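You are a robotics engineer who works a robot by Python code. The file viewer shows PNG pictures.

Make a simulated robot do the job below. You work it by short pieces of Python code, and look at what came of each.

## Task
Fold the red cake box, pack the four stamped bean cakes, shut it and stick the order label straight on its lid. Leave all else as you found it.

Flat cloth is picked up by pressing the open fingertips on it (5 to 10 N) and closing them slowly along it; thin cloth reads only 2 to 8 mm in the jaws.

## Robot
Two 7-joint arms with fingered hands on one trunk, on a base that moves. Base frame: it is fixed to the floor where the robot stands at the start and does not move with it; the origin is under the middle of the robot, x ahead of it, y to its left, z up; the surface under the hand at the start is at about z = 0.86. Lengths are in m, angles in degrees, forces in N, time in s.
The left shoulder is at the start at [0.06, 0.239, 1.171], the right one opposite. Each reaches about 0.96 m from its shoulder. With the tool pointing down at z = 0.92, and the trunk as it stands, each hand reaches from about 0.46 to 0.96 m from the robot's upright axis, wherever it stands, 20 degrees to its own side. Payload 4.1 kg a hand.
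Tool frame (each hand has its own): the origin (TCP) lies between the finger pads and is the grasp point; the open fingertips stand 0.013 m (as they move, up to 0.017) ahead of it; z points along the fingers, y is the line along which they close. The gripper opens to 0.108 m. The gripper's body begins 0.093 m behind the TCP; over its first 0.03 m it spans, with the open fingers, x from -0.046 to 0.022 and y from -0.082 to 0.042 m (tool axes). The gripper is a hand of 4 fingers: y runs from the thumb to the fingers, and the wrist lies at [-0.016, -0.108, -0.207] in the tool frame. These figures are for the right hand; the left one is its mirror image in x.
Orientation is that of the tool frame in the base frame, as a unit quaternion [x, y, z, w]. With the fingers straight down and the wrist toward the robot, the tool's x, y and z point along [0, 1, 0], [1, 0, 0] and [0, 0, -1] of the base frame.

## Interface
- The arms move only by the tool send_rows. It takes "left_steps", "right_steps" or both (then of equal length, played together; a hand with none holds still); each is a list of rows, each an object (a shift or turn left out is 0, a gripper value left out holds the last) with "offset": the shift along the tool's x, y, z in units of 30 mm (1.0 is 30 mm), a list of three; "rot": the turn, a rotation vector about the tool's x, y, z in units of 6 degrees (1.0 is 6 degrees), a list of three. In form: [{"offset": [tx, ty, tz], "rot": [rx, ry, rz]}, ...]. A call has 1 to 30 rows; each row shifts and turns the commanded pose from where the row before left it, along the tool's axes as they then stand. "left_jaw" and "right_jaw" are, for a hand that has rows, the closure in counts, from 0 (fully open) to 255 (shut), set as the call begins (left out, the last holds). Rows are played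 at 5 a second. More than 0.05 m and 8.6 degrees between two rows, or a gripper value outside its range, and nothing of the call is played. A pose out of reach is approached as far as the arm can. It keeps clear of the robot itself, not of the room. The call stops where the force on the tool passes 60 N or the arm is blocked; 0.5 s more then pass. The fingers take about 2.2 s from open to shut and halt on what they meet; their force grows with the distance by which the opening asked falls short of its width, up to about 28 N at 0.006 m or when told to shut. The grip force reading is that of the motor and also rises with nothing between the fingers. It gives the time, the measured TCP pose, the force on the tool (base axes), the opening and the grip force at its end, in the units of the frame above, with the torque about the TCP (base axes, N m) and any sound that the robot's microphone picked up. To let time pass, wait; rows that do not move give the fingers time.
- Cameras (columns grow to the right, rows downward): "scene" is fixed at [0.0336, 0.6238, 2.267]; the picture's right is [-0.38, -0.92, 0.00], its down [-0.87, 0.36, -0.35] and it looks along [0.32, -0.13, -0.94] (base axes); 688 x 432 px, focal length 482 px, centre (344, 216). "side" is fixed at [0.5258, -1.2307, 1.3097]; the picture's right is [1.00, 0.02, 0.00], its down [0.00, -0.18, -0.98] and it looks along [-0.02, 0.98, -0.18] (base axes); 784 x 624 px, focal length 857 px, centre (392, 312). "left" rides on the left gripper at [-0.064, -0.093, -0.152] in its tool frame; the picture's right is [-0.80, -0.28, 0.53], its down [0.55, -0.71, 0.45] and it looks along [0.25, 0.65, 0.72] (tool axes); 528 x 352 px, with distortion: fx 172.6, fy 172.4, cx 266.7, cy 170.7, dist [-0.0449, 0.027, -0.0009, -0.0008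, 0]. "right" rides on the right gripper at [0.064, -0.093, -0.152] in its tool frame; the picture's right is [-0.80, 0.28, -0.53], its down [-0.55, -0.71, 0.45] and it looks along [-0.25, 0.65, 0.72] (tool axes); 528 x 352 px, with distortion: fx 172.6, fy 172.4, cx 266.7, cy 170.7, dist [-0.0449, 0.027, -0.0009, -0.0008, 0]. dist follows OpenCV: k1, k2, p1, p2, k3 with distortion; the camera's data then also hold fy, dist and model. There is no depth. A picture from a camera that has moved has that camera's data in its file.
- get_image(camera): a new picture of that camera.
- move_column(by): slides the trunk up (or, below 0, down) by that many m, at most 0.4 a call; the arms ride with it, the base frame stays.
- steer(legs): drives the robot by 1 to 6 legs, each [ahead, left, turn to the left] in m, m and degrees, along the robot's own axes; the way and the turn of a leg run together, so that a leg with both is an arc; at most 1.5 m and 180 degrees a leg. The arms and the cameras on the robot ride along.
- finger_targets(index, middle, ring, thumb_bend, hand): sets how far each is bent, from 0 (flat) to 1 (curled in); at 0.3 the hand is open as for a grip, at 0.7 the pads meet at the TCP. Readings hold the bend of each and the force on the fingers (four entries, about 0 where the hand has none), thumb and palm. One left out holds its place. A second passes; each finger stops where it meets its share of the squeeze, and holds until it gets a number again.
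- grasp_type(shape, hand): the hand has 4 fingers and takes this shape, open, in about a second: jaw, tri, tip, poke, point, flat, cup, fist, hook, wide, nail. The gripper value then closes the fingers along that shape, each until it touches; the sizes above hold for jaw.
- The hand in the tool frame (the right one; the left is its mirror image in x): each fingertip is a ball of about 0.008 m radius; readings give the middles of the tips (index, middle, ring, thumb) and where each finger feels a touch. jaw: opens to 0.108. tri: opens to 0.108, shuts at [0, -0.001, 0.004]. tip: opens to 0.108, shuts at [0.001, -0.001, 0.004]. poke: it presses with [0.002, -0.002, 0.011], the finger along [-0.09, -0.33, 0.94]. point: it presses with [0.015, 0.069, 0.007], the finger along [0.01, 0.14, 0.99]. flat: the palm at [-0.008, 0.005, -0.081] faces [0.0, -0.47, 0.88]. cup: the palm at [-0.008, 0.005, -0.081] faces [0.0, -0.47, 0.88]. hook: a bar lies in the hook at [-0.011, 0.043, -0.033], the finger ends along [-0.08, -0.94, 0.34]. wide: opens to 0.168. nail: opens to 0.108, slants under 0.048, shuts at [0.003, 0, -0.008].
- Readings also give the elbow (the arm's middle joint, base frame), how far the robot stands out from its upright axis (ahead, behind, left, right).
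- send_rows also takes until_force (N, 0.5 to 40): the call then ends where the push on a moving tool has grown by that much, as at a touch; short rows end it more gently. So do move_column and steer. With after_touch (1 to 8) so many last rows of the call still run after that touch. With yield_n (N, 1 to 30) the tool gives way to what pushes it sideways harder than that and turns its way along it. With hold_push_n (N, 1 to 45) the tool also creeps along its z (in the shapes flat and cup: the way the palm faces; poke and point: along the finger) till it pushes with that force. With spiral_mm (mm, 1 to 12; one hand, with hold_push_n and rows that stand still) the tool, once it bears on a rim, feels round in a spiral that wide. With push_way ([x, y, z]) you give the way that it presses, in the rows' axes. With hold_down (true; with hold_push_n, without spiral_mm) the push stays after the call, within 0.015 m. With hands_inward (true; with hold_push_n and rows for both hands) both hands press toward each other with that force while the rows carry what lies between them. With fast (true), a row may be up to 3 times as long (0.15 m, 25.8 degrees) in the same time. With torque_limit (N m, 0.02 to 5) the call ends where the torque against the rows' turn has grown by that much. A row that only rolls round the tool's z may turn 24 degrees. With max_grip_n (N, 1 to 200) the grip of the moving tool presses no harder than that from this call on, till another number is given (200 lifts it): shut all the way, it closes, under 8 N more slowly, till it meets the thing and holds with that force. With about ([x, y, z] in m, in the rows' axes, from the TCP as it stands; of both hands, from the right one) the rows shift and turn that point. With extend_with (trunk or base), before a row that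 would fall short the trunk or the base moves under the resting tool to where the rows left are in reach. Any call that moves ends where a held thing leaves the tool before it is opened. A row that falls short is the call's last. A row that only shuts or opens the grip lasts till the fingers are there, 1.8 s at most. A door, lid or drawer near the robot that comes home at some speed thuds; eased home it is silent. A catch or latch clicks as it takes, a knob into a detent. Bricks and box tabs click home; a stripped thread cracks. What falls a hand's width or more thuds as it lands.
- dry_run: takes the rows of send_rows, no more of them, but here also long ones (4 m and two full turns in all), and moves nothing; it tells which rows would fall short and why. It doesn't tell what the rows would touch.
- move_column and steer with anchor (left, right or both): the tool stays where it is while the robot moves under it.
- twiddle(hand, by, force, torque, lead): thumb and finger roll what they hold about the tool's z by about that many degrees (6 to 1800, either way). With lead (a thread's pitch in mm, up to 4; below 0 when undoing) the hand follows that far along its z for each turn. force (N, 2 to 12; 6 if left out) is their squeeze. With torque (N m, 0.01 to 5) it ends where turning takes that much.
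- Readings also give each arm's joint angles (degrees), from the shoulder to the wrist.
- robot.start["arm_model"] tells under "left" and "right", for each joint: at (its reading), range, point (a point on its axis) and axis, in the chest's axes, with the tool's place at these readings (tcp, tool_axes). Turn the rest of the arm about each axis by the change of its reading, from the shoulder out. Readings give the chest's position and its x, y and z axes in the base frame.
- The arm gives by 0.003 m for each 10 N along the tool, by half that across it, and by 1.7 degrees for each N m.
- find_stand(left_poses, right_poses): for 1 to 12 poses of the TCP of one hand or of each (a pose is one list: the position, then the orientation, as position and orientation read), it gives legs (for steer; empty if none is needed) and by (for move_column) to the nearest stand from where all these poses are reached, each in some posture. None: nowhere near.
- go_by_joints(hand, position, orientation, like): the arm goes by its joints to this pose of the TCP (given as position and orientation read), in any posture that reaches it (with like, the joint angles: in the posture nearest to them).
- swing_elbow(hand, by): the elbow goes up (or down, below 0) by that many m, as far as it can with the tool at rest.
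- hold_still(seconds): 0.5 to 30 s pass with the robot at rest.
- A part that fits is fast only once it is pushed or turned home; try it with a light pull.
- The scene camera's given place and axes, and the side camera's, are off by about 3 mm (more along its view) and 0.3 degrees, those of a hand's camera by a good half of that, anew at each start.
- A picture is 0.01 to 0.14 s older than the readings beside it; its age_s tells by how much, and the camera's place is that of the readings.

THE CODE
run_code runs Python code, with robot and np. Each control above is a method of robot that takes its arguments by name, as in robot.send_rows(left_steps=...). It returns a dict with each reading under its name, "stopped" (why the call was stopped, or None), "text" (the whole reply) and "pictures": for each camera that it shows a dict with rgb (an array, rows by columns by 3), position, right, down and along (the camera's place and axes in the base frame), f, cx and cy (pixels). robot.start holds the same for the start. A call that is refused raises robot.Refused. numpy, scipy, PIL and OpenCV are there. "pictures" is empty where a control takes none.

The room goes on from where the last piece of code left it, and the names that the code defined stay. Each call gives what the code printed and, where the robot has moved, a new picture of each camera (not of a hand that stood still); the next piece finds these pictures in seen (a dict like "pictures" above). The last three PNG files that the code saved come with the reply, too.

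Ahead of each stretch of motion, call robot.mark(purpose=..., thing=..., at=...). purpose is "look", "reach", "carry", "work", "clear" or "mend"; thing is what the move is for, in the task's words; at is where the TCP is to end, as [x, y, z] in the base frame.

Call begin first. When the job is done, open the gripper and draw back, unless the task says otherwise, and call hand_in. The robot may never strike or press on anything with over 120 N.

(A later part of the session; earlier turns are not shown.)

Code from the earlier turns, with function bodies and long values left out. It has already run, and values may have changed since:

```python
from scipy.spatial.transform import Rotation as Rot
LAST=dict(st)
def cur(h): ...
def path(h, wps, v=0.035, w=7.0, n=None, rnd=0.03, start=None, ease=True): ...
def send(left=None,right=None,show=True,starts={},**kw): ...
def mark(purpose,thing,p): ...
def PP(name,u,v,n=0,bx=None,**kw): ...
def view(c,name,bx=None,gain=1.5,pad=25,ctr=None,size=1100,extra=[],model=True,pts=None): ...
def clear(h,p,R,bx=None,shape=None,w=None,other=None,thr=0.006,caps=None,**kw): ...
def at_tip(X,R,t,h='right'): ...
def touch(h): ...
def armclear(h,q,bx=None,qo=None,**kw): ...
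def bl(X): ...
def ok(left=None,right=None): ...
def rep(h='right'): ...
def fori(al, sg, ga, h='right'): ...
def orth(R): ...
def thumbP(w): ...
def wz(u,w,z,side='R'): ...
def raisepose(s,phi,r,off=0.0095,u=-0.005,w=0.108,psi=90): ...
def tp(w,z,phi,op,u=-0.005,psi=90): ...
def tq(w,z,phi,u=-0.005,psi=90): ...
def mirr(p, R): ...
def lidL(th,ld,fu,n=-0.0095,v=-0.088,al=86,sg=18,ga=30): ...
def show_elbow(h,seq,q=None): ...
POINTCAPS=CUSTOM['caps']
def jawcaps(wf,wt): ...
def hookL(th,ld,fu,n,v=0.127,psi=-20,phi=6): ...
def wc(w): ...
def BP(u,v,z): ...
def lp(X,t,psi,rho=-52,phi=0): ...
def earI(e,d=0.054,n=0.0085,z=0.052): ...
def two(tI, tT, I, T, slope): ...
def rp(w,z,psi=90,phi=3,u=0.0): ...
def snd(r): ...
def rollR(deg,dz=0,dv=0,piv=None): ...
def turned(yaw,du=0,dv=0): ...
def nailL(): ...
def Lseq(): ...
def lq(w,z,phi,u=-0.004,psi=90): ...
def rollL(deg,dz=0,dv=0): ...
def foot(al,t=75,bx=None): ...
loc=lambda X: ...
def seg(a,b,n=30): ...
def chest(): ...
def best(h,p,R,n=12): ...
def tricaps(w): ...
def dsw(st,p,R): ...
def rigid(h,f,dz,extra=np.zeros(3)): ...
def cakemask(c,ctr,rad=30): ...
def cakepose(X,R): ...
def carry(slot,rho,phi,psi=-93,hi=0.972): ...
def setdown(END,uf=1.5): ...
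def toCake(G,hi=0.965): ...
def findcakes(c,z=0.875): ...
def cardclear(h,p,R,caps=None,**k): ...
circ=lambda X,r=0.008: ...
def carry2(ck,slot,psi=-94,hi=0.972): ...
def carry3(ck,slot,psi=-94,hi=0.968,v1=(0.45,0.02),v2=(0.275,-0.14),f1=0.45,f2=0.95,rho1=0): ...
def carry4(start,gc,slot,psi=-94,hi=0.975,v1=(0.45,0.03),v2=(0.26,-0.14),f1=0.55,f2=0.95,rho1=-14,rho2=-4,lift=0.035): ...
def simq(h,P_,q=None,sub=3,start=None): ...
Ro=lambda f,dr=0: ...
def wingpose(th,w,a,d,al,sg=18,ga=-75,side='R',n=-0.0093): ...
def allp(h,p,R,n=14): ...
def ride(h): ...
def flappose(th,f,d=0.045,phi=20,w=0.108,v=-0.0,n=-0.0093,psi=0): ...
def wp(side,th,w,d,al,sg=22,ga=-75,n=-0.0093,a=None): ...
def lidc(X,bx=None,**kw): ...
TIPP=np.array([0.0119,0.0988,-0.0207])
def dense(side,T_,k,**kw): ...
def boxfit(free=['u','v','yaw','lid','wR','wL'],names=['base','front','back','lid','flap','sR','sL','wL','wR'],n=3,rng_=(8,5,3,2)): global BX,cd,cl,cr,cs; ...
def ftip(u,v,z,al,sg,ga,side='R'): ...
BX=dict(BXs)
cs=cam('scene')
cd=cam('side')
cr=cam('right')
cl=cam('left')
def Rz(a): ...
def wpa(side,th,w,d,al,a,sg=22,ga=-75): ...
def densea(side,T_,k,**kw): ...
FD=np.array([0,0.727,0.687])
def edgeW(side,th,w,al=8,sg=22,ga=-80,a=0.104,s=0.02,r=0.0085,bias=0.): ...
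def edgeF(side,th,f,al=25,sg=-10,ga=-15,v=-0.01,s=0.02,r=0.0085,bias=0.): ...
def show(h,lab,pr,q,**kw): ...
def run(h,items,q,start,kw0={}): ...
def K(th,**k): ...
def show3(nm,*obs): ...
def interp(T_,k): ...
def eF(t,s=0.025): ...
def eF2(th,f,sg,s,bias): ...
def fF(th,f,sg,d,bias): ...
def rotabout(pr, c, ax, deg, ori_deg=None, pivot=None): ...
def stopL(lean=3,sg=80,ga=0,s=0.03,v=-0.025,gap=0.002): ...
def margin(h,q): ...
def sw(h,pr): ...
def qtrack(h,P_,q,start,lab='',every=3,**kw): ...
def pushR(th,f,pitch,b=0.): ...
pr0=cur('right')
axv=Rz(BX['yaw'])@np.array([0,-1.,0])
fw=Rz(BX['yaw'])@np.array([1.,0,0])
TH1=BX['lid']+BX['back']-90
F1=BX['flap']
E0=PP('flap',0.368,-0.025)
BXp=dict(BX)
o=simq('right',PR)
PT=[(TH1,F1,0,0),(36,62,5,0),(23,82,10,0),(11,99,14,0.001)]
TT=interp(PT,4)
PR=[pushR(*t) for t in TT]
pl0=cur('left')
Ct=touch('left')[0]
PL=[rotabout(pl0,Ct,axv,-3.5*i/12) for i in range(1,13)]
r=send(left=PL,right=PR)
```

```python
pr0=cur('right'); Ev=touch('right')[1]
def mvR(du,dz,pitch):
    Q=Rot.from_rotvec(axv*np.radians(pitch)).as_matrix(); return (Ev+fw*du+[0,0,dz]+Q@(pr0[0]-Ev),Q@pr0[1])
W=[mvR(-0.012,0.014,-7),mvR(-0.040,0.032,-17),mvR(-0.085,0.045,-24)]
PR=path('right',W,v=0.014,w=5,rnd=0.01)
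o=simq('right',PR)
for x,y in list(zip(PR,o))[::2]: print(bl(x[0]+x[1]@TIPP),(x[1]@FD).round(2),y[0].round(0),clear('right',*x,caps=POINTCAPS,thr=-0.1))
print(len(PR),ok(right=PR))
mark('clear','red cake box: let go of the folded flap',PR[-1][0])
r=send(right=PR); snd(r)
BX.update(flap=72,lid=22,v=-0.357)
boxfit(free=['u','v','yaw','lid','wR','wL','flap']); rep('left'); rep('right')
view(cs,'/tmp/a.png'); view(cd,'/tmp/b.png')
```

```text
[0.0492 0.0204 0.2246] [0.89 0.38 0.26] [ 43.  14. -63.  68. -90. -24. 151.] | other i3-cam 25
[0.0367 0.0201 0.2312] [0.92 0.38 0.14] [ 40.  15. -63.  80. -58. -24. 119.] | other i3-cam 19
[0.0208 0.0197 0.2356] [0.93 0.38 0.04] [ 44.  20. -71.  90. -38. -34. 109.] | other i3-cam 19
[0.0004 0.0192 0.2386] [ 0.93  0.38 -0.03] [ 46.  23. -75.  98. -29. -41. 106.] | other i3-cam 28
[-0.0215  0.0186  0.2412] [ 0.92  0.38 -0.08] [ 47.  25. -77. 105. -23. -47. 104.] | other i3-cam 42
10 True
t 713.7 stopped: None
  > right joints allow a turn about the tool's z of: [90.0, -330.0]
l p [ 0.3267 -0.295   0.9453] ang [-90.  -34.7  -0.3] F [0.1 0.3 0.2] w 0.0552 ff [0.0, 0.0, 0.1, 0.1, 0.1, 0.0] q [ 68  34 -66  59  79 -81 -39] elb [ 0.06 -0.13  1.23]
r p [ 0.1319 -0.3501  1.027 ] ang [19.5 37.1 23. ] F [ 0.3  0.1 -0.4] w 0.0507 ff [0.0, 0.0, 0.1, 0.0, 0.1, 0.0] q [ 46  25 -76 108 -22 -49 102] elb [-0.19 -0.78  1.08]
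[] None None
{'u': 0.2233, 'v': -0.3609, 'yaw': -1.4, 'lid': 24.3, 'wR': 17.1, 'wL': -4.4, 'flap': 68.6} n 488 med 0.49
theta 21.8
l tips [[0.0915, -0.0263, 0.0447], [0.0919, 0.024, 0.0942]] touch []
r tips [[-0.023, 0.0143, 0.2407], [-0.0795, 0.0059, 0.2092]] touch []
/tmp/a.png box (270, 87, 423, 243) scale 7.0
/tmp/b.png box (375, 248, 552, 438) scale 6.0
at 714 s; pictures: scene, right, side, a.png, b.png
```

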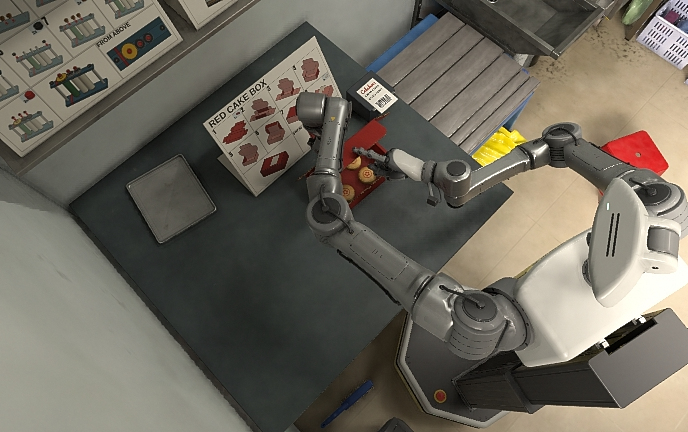

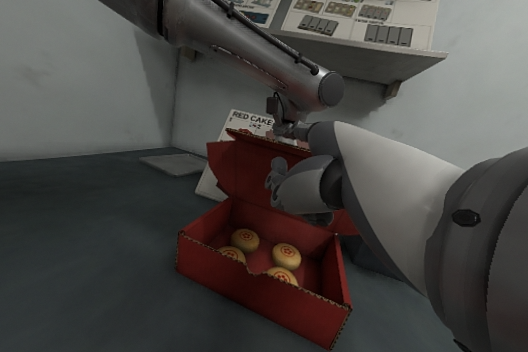

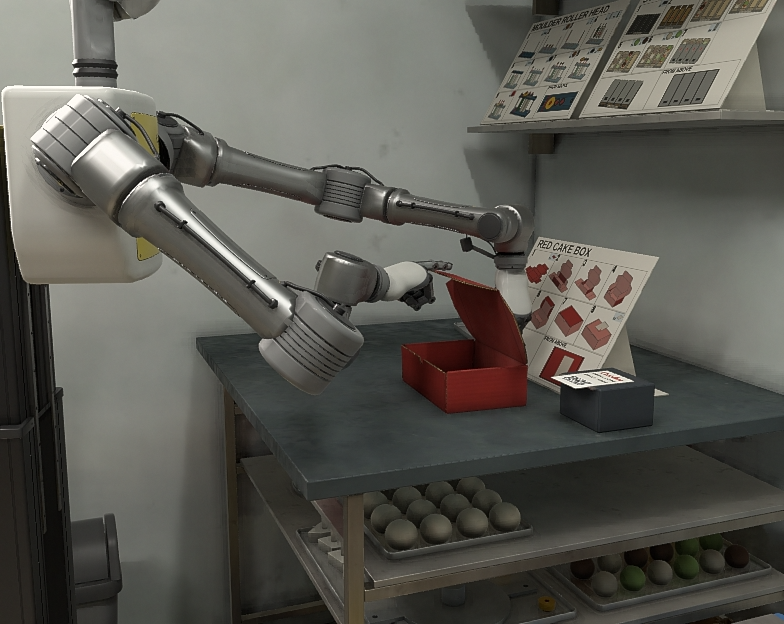

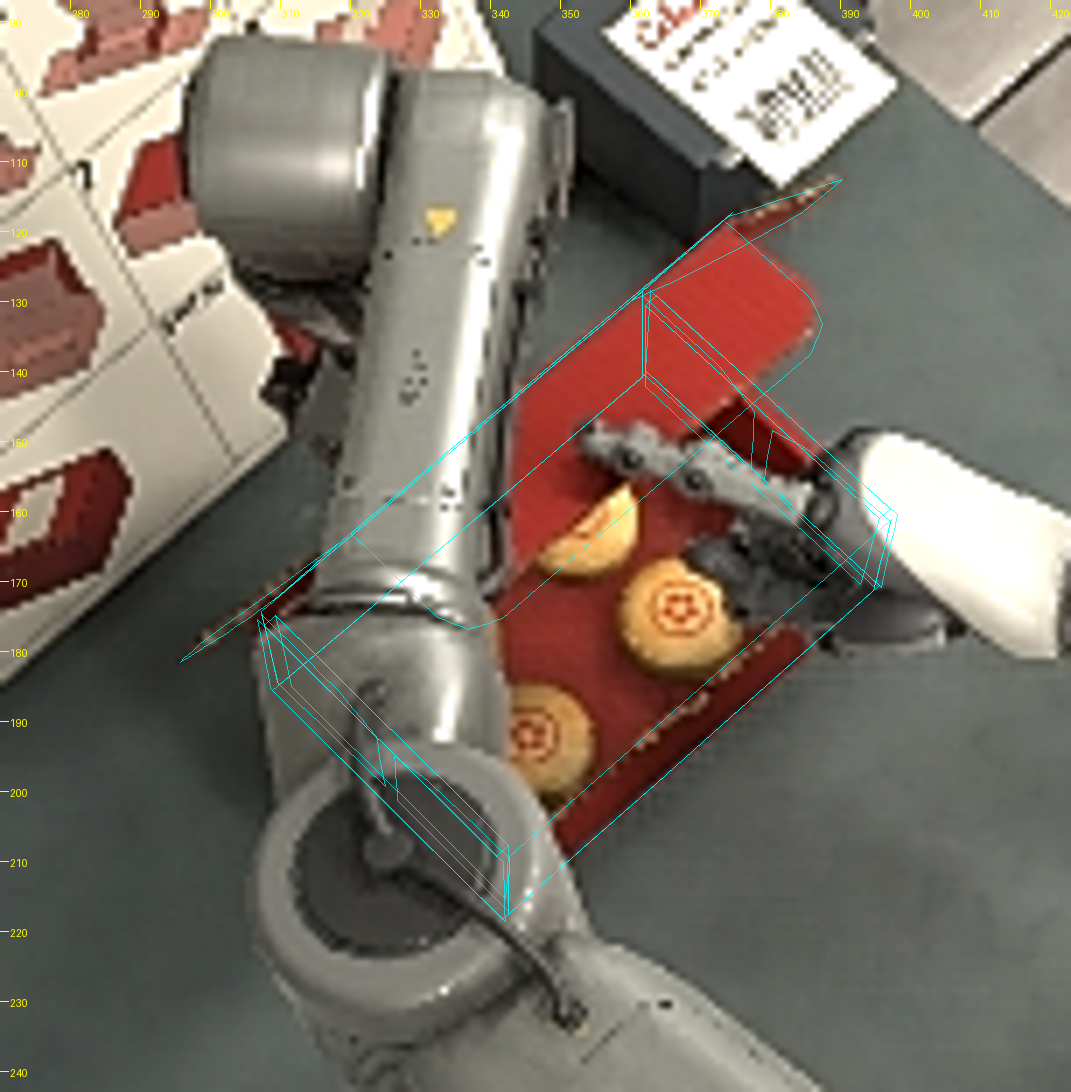

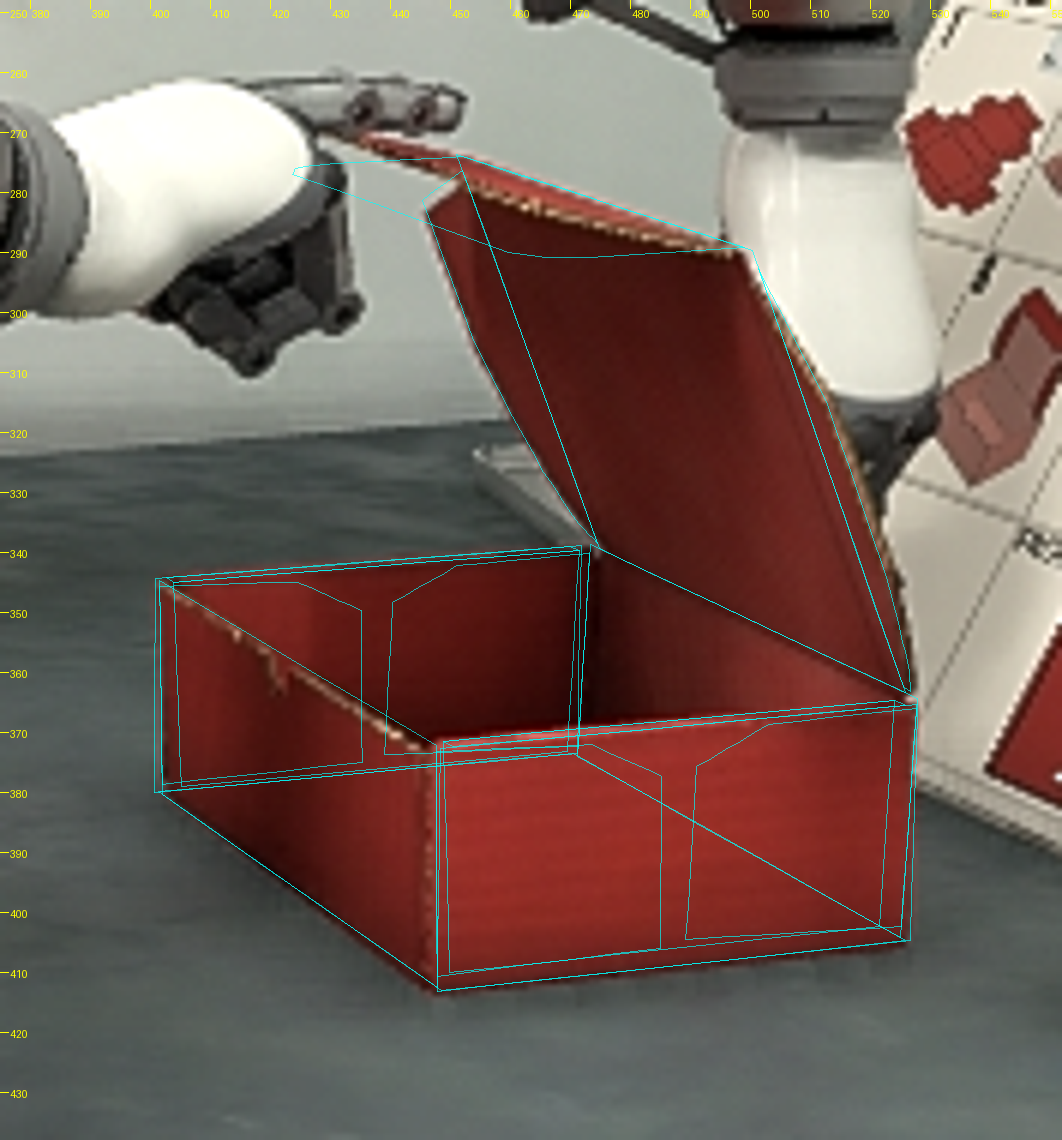

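```python
BX.update(flap=54)
boxfit(free=['u','v','yaw','lid','wR','wL','flap'],n=4)
print(clear('right',*cur('right'),caps=POINTCAPS,thr=0.03))
view(cd,'/tmp/b.png'); view(cr,'/tmp/c.png',gain=2)
```

```text
{'u': 0.2234, 'v': -0.361, 'yaw': -1.4, 'lid': 24.5, 'wR': 17.0, 'wL': -4.6, 'flap': 54.9} n 503 med 0.52
theta 22.0
i1-flap 17, i2-flap 6, i3-flap 7, m1-flap 27, m2-flap 28, | other i3-cam 47
/tmp/b.png box (375, 243, 553, 438) scale 5.5
/tmp/c.png box (150, 104, 424, 352) scale 4.0
at 714 s; pictures: b.png, c.png
```

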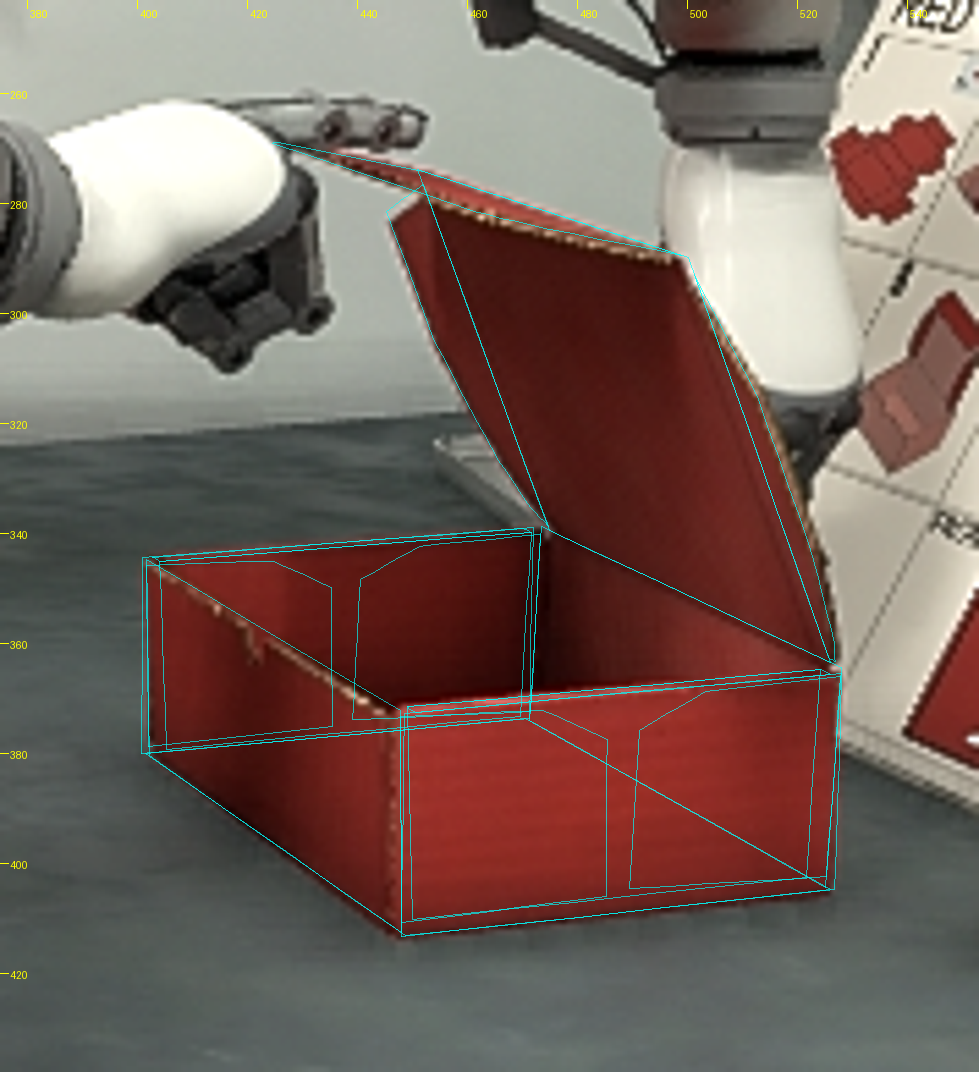

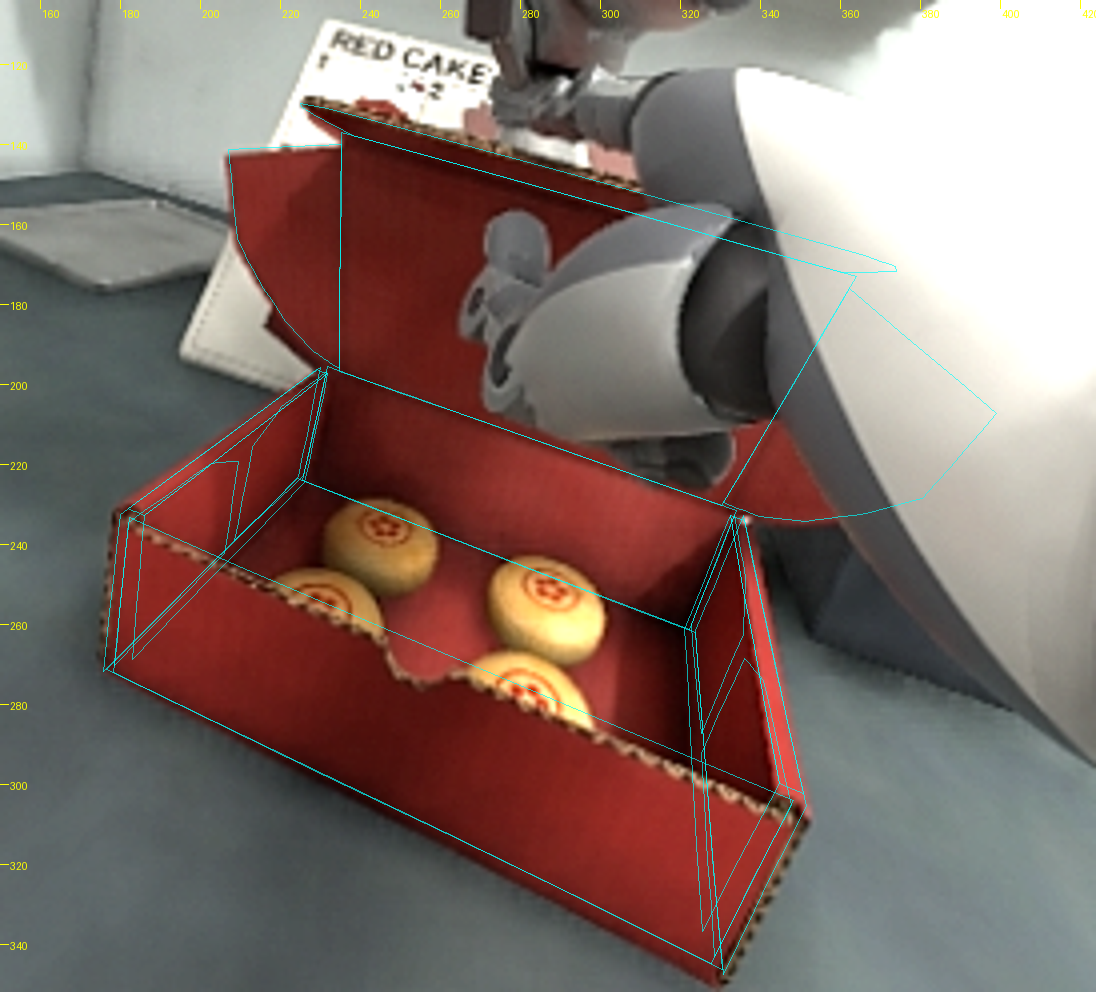

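```python
VT=np.array([0.001,0.0435,-0.0615])
def forkW(side,th,w,al,sg=3,ga=None,a=0.095,bias=0.,du=0.):
    kw=K(th,wR=w,wL=w)
    if ga is None: ga=-90+np.degrees(np.arcsin(np.sin(np.radians(th))*np.sin(np.radians(al))))
    E=PP('wR',0.151+a,-0.172,0,**kw)+Rz(BX['yaw'])@np.array([du,bias,0])
    pr=at_tip(E,orth(fori(al,sg,ga)),VT)
    return pr if side=='R' else mirr(*pr)
ST=[(22,-4,17,52,45,0.0),(21,10,22,36,38,0.002),(20,25,30,24,28,0.003),(18,45,47,14,16,0.003),(16,65,65,6,6,0.003),(14,82,82,0,0,0.003),(13,97,97,-6,-6,0.003)]
def SQ(t): return forkW('L',t[0],t[1],t[3],bias=t[5]),forkW('R',t[0],t[2],t[4],bias=t[5])
Ls=forkW('L',22,-4,56,bias=-0.05,du=-0.003); Rs=forkW('R',22,17,48,bias=-0.045,du=-0.012)
pl0=cur('left'); pr0=cur('right')
midL=ftip(0.10,-0.165,0.19,78,45,-45,side='L')
PL=path('left',[(pl0[0]+[0.012,0.012,0.07],pl0[1]),midL,Ls],v=0.03,w=8)
PR=path('right',[(pr0[0]+[-0.045,-0.03,0.0],pr0[1]),ftip(-0.04,-0.17,0.20,40,4,-55),Rs],n=len(PL))
print(len(PL),ok(left=PL,right=PR))
qL=qtrack('left',PL,None,None,'L',every=2); qR=qtrack('right',PR,None,None,'R',every=3,qo=qL)
prevL,prevR=PL[-1],PR[-1]
for t in ST:
    l,r_=SQ(t); qL=simq('left',path('left',[l],start=prevL),q=qL,start=prevL)[-1][0]; qR=simq('right',path('right',[r_],start=prevR),q=qR,start=prevR)[-1][0]; prevL,prevR=l,r_
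    kw=K(t[0],wL=t[1],wR=t[2])
    print(t[:3],'L',qL.round(0).astype(int),armclear('left',qL,qo=qR,**kw),clear('left',*l,caps=POINTCAPS,thr=0.005,other=r_,**kw))
    print('        R',qR.round(0).astype(int),armclear('right',qR,qo=qL,**kw),clear('right',*r_,caps=POINTCAPS,thr=0.005,other=l,**kw))
```

```text
19 True
L 0 [ 69  34 -66  57  80 -82 -40] m33  elb [ 0.06 -0.13  1.24] table 285 box 80(flap) other 116 wall 413 | i2-back 4, i3-back 5, i2-lid 4, i3-lid 5, | other cam-m1 116 card r1 72
L 2 [ 72  38 -64  60  82 -86 -40] m29  elb [ 0.07 -0.12  1.26] table 333 box 123(flap) other 155 wall 397 | | other palm-m1 146 card r1 91
L 4 [ 68  45 -58  64  89 -86 -32] m29  elb [ 0.06 -0.06  1.26] table 334 box 147(flap) other 204 wall 342 | | other i2-r2 159 card r1 104
L 6 [ 63  53 -52  69  96 -84 -24] m31  elb [ 0.04 -0.    1.26] table 330 box 168(lid) other 246 wall 284 | | other i3-m2 170 card palm 117
L 8 [ 56  60 -46  73 104 -80 -18] m35  elb [0.01 0.05 1.26] table 327 box 191(wL) other 292 wall 229 | | other i3-i3 189 card palm 128
L 10 [ 49  67 -41  76 113 -75 -12] m40  elb [-0.03  0.1   1.25] table 318 box 217(wL) other 317 wall 183 | | other i3-i3 214 card i3 139
L 12 [ 40  68 -35  78 122 -66 -11] m42  elb [-0.06  0.12  1.23] table 270 box 216(wL) other 323 wall 159 | | other i3-i3 216 card i3 142
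L 14 [ 30  67 -28  80 131 -57 -11] m33  elb [-0.08  0.14  1.2 ] table 213 box 206(wL) other 326 wall 144 | | other t2-i3 206 card i3 142
L 16 [ 20  64 -22  83 140 -49 -14] m24  elb [-0.12  0.14  1.16] table 151 box 201(wL) other 329 wall 139 | | other t2-i3 191 card i3 143
L 18 [ 14  59 -16  85 146 -43 -17] m18  elb [-0.15  0.14  1.12] table 105 box 201(wL) other 324 wall 143 | | other t2-i3 180 card i3 144
R 0 [ 46  26 -77 108 -22 -49 102] m36  elb [-0.19 -0.78  1.08] table 140 box 190(flap) other 338 wall 775 | i2-flap 5, i3-flap 6, | other i3-cam 56 card i3 284
R 3 [ 42  32 -76 115 -24 -47 103] m29  elb [-0.23 -0.82  1.08] table 138 box 228(flap) other 357 wall 813 | | other i3-cam 103 card i3 312
R 6 [ 38  39 -71 113 -21 -30 109] m31  elb [-0.27 -0.86  1.08] table 126 box 229(sR) other 357 wall 880 | i3-flap 4, | other i3-cam 137 card i3 301
R 9 [ 34  44 -64 108 -17 -12 113] m36  elb [-0.3  -0.88  1.08] table 109 box 239(sR) other 357 wall 897 | | other i3-palm 174 card i3 288
R 12 [ 33  45 -61 100 -10   5 115] m44  elb [-0.31 -0.89  1.09] table 88 box 250(sR) other 357 wall 897 | | other i3-palm 187 card i3 269
R 15 [ 40  42 -66  86  -1  18 120] m52  elb [-0.26 -0.87  1.1 ] table 70 box 225(sR) other 357 wall 897 | i2-wR 6, i3-wR -6, | other i3-palm 160 card i3 216
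R 18 [ 46  36 -71  71   5  31 126] m46  elb [-0.21 -0.84  1.11] table 52 box 201(wR) other 356 wall 897 | | other i3-palm 141 card i3 166
(22, -4, 17) L [ 16  58 -22  92 144 -30 -13] arm: table 105 box 155(wL) other 356 wall 151 i1-wL -1, m1-wL 0, m2-wL 4, t3-wL 5, | other t2-i3 231
        R [ 46  31 -69  72   5  23 124] arm: table 53 box 152(sR) other 356 wall 897 i1-wR -1, m1-wR 0, | other t3-i3 230
(21, 10, 22) L [ 13  60 -27 104 147  -2  -9] arm: table 99 box 152(wL) other 347 wall 137 i1-wL -2, m1-wL 1, m2-wL 4, t3-wL 3, | other t2-i3 210
        R [ 40  29 -62  78   4  12 123] arm: table 56 box 135(sR) other 334 wall 897 i1-wR -2, m1-wR 0, | other t2-i3 211
(20, 25, 30) L [ 12  58 -29 110 151  16 -11] arm: table 94 box 127(sL) other 291 wall 144 i1-wL -3, m1-wL 1, | other t2-t3 189
        R [ 32  22 -52  83   0  -1 120] arm: table 59 box 117(sR) other 278 wall 882 i1-wR -3, m1-wR 1, | other t2-t3 179
(18, 45, 47) L [ 10  52 -29 115 151  31 -15] arm: table 91 box 111(sL) other 235 wall 166 i1-wL -4, m1-wL 2, | other t1-t3 142
        R [ 22   8 -40  86 -10 -12 116] arm: table 65 box 108(sR) other 216 wall 816 i1-wR -4, m1-wR 2, | other t2-t3 139
(16, 65, 65) L [ 10  45 -28 117 149  42 -18] arm: table 90 box 105(sL) other 157 wall 199 i1-wL -4, i2-wL 5, m1-wL 2, | other t1-t3 91
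        R [ 15  -8 -30  84 -22 -14 112] arm: table 66 box 106(sR) other 157 wall 754 i1-wR -4, i2-wR 5, m1-wR 2, | other t1-t3 91
(14, 82, 82) L [ 11  38 -28 117 146  49 -20] arm: table 86 box 105(sL) other 71 wall 234 i1-wL -4, i2-wL 0, i3-wL 5, m1-wL 2, | other t1-t3 47
        R [ 11 -20 -22  81 -32 -12 109] arm: table 77 box 108(sR) other 71 wall 710 i1-wR -4, i2-wR 0, i3-wR 5, m1-wR 2, | other t1-t3 47
(13, 97, 97) L [ 12  32 -28 116 142  55 -21] arm: table 65 box 103(front) other 44 wall 273 i2-lid 3, i3-lid -2, i1-wL -5, i2-wL -4, i3-wL -3, m1-wL 2, | other t1-t3 11
        R [ 12 -23 -16  72 -86  -8 161] arm: table 37 box 93(front) other 44 wall 711 i2-lid 3, i3-lid -2, i1-wR -5, i2-wR -4, i3-wR -3, m1-wR 2, | other t1-t3 11
at 714 s; pictures: scene, side
```

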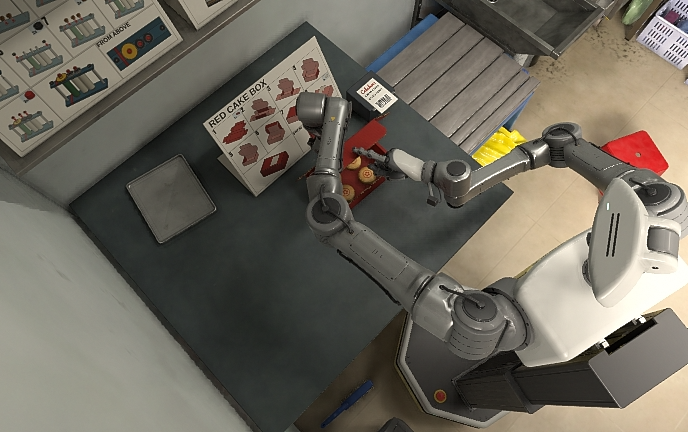

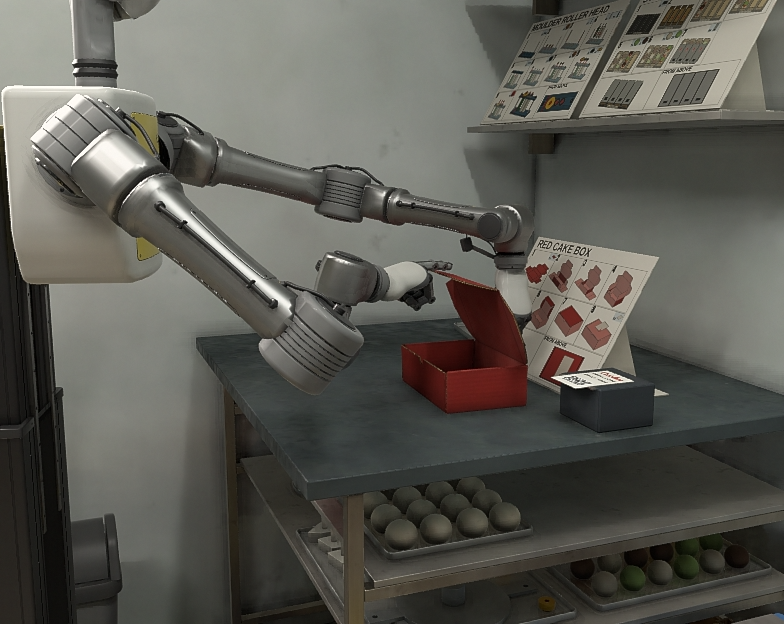

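```python
ST=[(22,-4,17,52,45,0.0,6),(21,10,22,37,38,0.002,8),(20,25,30,26,28,0.003,10),(18,45,47,17,18,0.003,12),(16,65,65,10,10,0.003,13),(14,80,80,4,4,0.003,14),(13,93,93,0,0,0.003,14)]
def gaf(th,al): return -90+max(10,np.degrees(np.arcsin(np.sin(np.radians(th))*np.sin(np.radians(al)))))
def SQ(t): return forkW('L',t[0],t[1],t[3],bias=t[5],sg=t[6],ga=gaf(t[0],t[3])),forkW('R',t[0],t[2],t[4],bias=t[5],sg=t[6],ga=gaf(t[0],t[4]))
Ls=forkW('L',22,-4,55,sg=6,bias=-0.03,du=-0.002); Rs=forkW('R',22,17,46,sg=6,bias=-0.03,du=-0.010)
Ls0=forkW('L',22,-4,60,sg=10,bias=-0.06,du=0.002); Rs0=forkW('R',22,17,44,sg=6,bias=-0.075,du=-0.022)
PL=path('left',[(pl0[0]+[0.012,0.012,0.07],pl0[1]),midL,Ls0,Ls],v=0.03,w=8,rnd=0.02)
PR=path('right',[(pr0[0]+[-0.05,-0.025,0.002],pr0[1]),ftip(-0.06,-0.16,0.21,36,5,-55),Rs0,Rs],n=len(PL),rnd=0.02)
print(len(PL))
for i,(l,r_) in enumerate(zip(PL,PR)): print(i,clear('left',*l,caps=POINTCAPS,thr=0.012,other=r_),'//',clear('right',*r_,caps=POINTCAPS,thr=0.012,other=l))
qL=simq('left',PL)[-1][0]; qR=simq('right',PR)[-1][0]
prevL,prevR=PL[-1],PR[-1]
for t in ST:
    l,r_=SQ(t); qL=simq('left',path('left',[l],start=prevL),q=qL,start=prevL)[-1][0]; qR=simq('right',path('right',[r_],start=prevR),q=qR,start=prevR)[-1][0]; prevL,prevR=l,r_
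    kw=K(t[0],wL=t[1],wR=t[2])
    print(t[:3],'L',qL.round(0).astype(int),armclear('left',qL,qo=qR,**kw),clear('left',*l,caps=POINTCAPS,thr=0.005,other=r_,**kw))
    print('        R',qR.round(0).astype(int),armclear('right',qR,qo=qL,**kw),clear('right',*r_,caps=POINTCAPS,thr=0.005,other=l,**kw))
print(ok(left=PL+[SQ(t)[0] for t in ST],right=PR+[SQ(t)[1] for t in ST]))
```

```text
19
0 i2-back 4, i3-back 5, i2-lid 4, i3-lid 5, | other cam-m1 126 // i2-flap 6, i3-flap 6, | other i3-cam 65
1 | other cam-m1 163 // i3-flap 8, | other i3-cam 102
2 | other palm-m1 196 // | other i3-cam 137
3 | other i1-m2 213 // | other i3-palm 163
4 | other i2-m2 224 // | other i3-palm 181
5 | other i3-m2 238 // | other i3-palm 207
6 | other i3-i3 258 // | other i3-palm 240
7 | other i3-i3 280 // | other i3-i1 273
8 | other i3-i3 308 // | other i3-i1 308
9 | other i3-i3 339 // | other i3-i1 345
10 | other i3-i3 363 // | other i3-i2 372
11 | other i3-i3 363 // | other i3-i2 373
12 | other i3-i3 358 // | other i3-i3 371
13 | other i3-i3 356 // i3-wR 9, | other i3-i3 370
14 | other i3-i3 355 // | other i3-i3 370
15 | other i3-i3 354 // | other i3-i3 371
16 | other i3-i3 343 // | other i3-i3 356
17 | other i3-i3 310 // | other i3-i3 315
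18 m1-wL 10, m2-wL 11, t3-wL 11, | other i3-i3 290 // i1-wR 11, | other i3-i3 291
(22, -4, 17) L [ 17  61 -25  94 142 -28  -9] arm: table 116 box 154(wL) other 356 wall 144 i1-wL -1, m1-wL 1, m2-wL 5, t3-wL 5, | other t3-i3 231
        R [ 48  33 -72  74   5  20 127] arm: table 63 box 156(wR) other 356 wall 897 i1-wR -1, m1-wR 1, | other t3-i3 231
(21, 10, 22) L [ 19  67 -37 106 146   2  -2] arm: table 118 box 152(wL) other 349 wall 126 i1-wL -2, m1-wL 1, t3-wL 4, | other t2-i3 212
        R [ 44  32 -67  80   4   8 128] arm: table 71 box 143(sR) other 341 wall 897 i1-wR -2, m1-wR 1, | other t2-i3 212
(20, 25, 30) L [ 23  69 -45 113 155  22  -5] arm: table 120 box 143(sL) other 299 wall 129 i1-wL -4, m1-wL 2, | other t2-t3 192
        R [ 37  27 -59  87   0  -8 128] arm: table 79 box 128(sR) other 287 wall 891 i1-wR -4, m1-wR 2, | other t2-t3 185
(18, 45, 47) L [ 25  66 -48 117 161  37 -10] arm: table 124 box 131(sL) other 249 wall 142 i1-wL -5, m1-wL 2, | other t2-t3 150
        R [ 31  20 -52  90  -8 -22 128] arm: table 85 box 121(sR) other 233 wall 839 i1-wR -5, m1-wR 2, | other t2-t3 148
(16, 65, 65) L [ 26  61 -48 119 164  50 -14] arm: table 127 box 125(sL) other 203 wall 162 i1-wL -6, i2-wL 2, m1-wL 2, | other t1-t3 103
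        R [ 26  12 -48  90 -18 -31 129] arm: table 87 box 120(sR) other 187 wall 791 i1-wR -6, i2-wR 2, m1-wR 2, | other t1-t3 103
(14, 80, 80) L [ 35  59 -58 120 164  63  -8] arm: table 132 box 124(sL) other 141 wall 190 i3-lid 3, i1-wL -6, i2-wL -3, i3-wL 1, m1-wL 2, | other t1-t3 62
        R [ 25   5 -46  89 -25 -37 130] arm: table 82 box 123(front) other 141 wall 752 i3-lid 3, i1-wR -6, i2-wR -3, i3-wR 1, m1-wR 2, | other t1-t3 62
(13, 93, 93) L [ 34  55 -56 119 164  68 -12] arm: table 133 box 125(front) other 84 wall 210 i2-lid 2, i3-lid -6, i1-wL -8, i2-wL -8, i3-wL -7, m1-wL 2, | other t1-t3 30
        R [ 24   0 -45  86 -31 -39 132] arm: table 80 box 121(front) other 84 wall 723 i2-lid 2, i3-lid -6, i1-wR -8, i2-wR -8, i3-wR -7, m1-wR 2, | other t1-t3 30
True
at 714 s; pictures: scene, side
```

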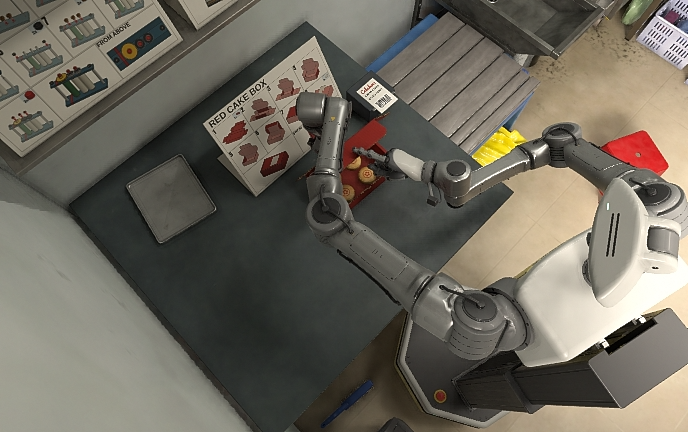

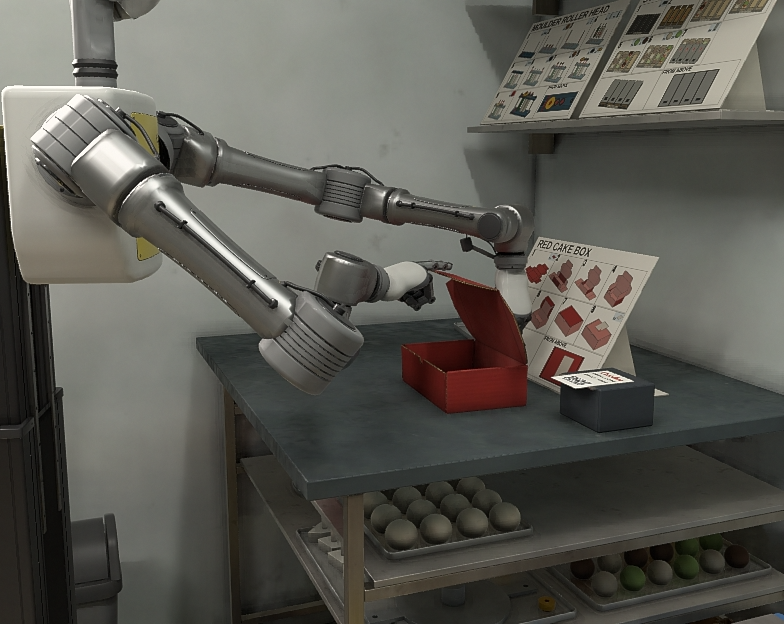

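```python
mark('reach','red cake box: the two lid wings',PR[-1][0])
r=send(left=PL,right=PR); snd(r)
print(cur('left')[0]-PL[-1][0],cur('right')[0]-PR[-1][0],LAST['left_fingertips'],LAST['right_fingertips'])
boxfit(free=['u','v','yaw','lid','wR','wL','flap'],n=4)
print(clear('left',*cur('left'),caps=POINTCAPS,thr=0.02),'//',clear('right',*cur('right'),caps=POINTCAPS,thr=0.02))
view(cs,'/tmp/a.png'); view(cl,'/tmp/b.png',gain=2); view(cr,'/tmp/c.png',gain=2)
```

```text
t 718.0 stopped: None
  > left joints allow a turn about the tool's z of: [80.0, -170.0]
  > right joints allow a turn about the tool's z of: [60.0, -50.0]
l p [ 0.2185 -0.2045  1.0019] ang [-38.1  24.1 -71.3] F [ 0.1 -0.5  0. ] w 0.0555 ff [0.0, 0.0, 0.0, 0.0, 0.0, 0.0] q [ 14  60 -18  91 139 -37  -8] elb [-0.15  0.14  1.13]
r p [ 0.1933 -0.5006  0.9952] ang [23.5 21.1 73.4] F [-0.5  0.7 -0.2] w 0.0507 ff [0.0, 0.0, 0.1, 0.1, 0.0, 0.0] q [ 47  36 -72  75   5  24 128] elb [-0.21 -0.84  1.11]
[] None None
[-0.0016  0.0017  0.0009] [0.0021 0.0031 0.0002] [[-0.0125, 0.1007, -0.022], [0.0111, -0.0127, -0.0536], [0.0273, -0.0153, -0.0582], [-0.0109, 0.0303, -0.0337]] [[0.0119, 0.0991, -0.0213], [-0.0103, -0.0125, -0.0527], [-0.0275, -0.0151, -0.0591], [0.0109, 0.0342, -0.028]]
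{'u': 0.2263, 'v': -0.358, 'yaw': -1.7, 'lid': 24.9, 'wR': 15.8, 'wL': -1.2, 'flap': 52.8} n 681 med 0.47
theta 22.4
i1-wL 12, i2-wL 13, m1-wL 10, m2-wL 11, t3-wL 12, | other i3-i3 287 // i1-wR 11, i2-wR 12, m1-wR 13, m2-wR 14, t3-wR 14, | other i3-i3 289
/tmp/a.png box (270, 87, 421, 243) scale 7.0
/tmp/b.png box (186, 119, 410, 337) scale 5.0
/tmp/c.png box (114, 107, 347, 326) scale 4.5
at 718 s; pictures: scene, right, left, side, a.png, b.png, c.png
```

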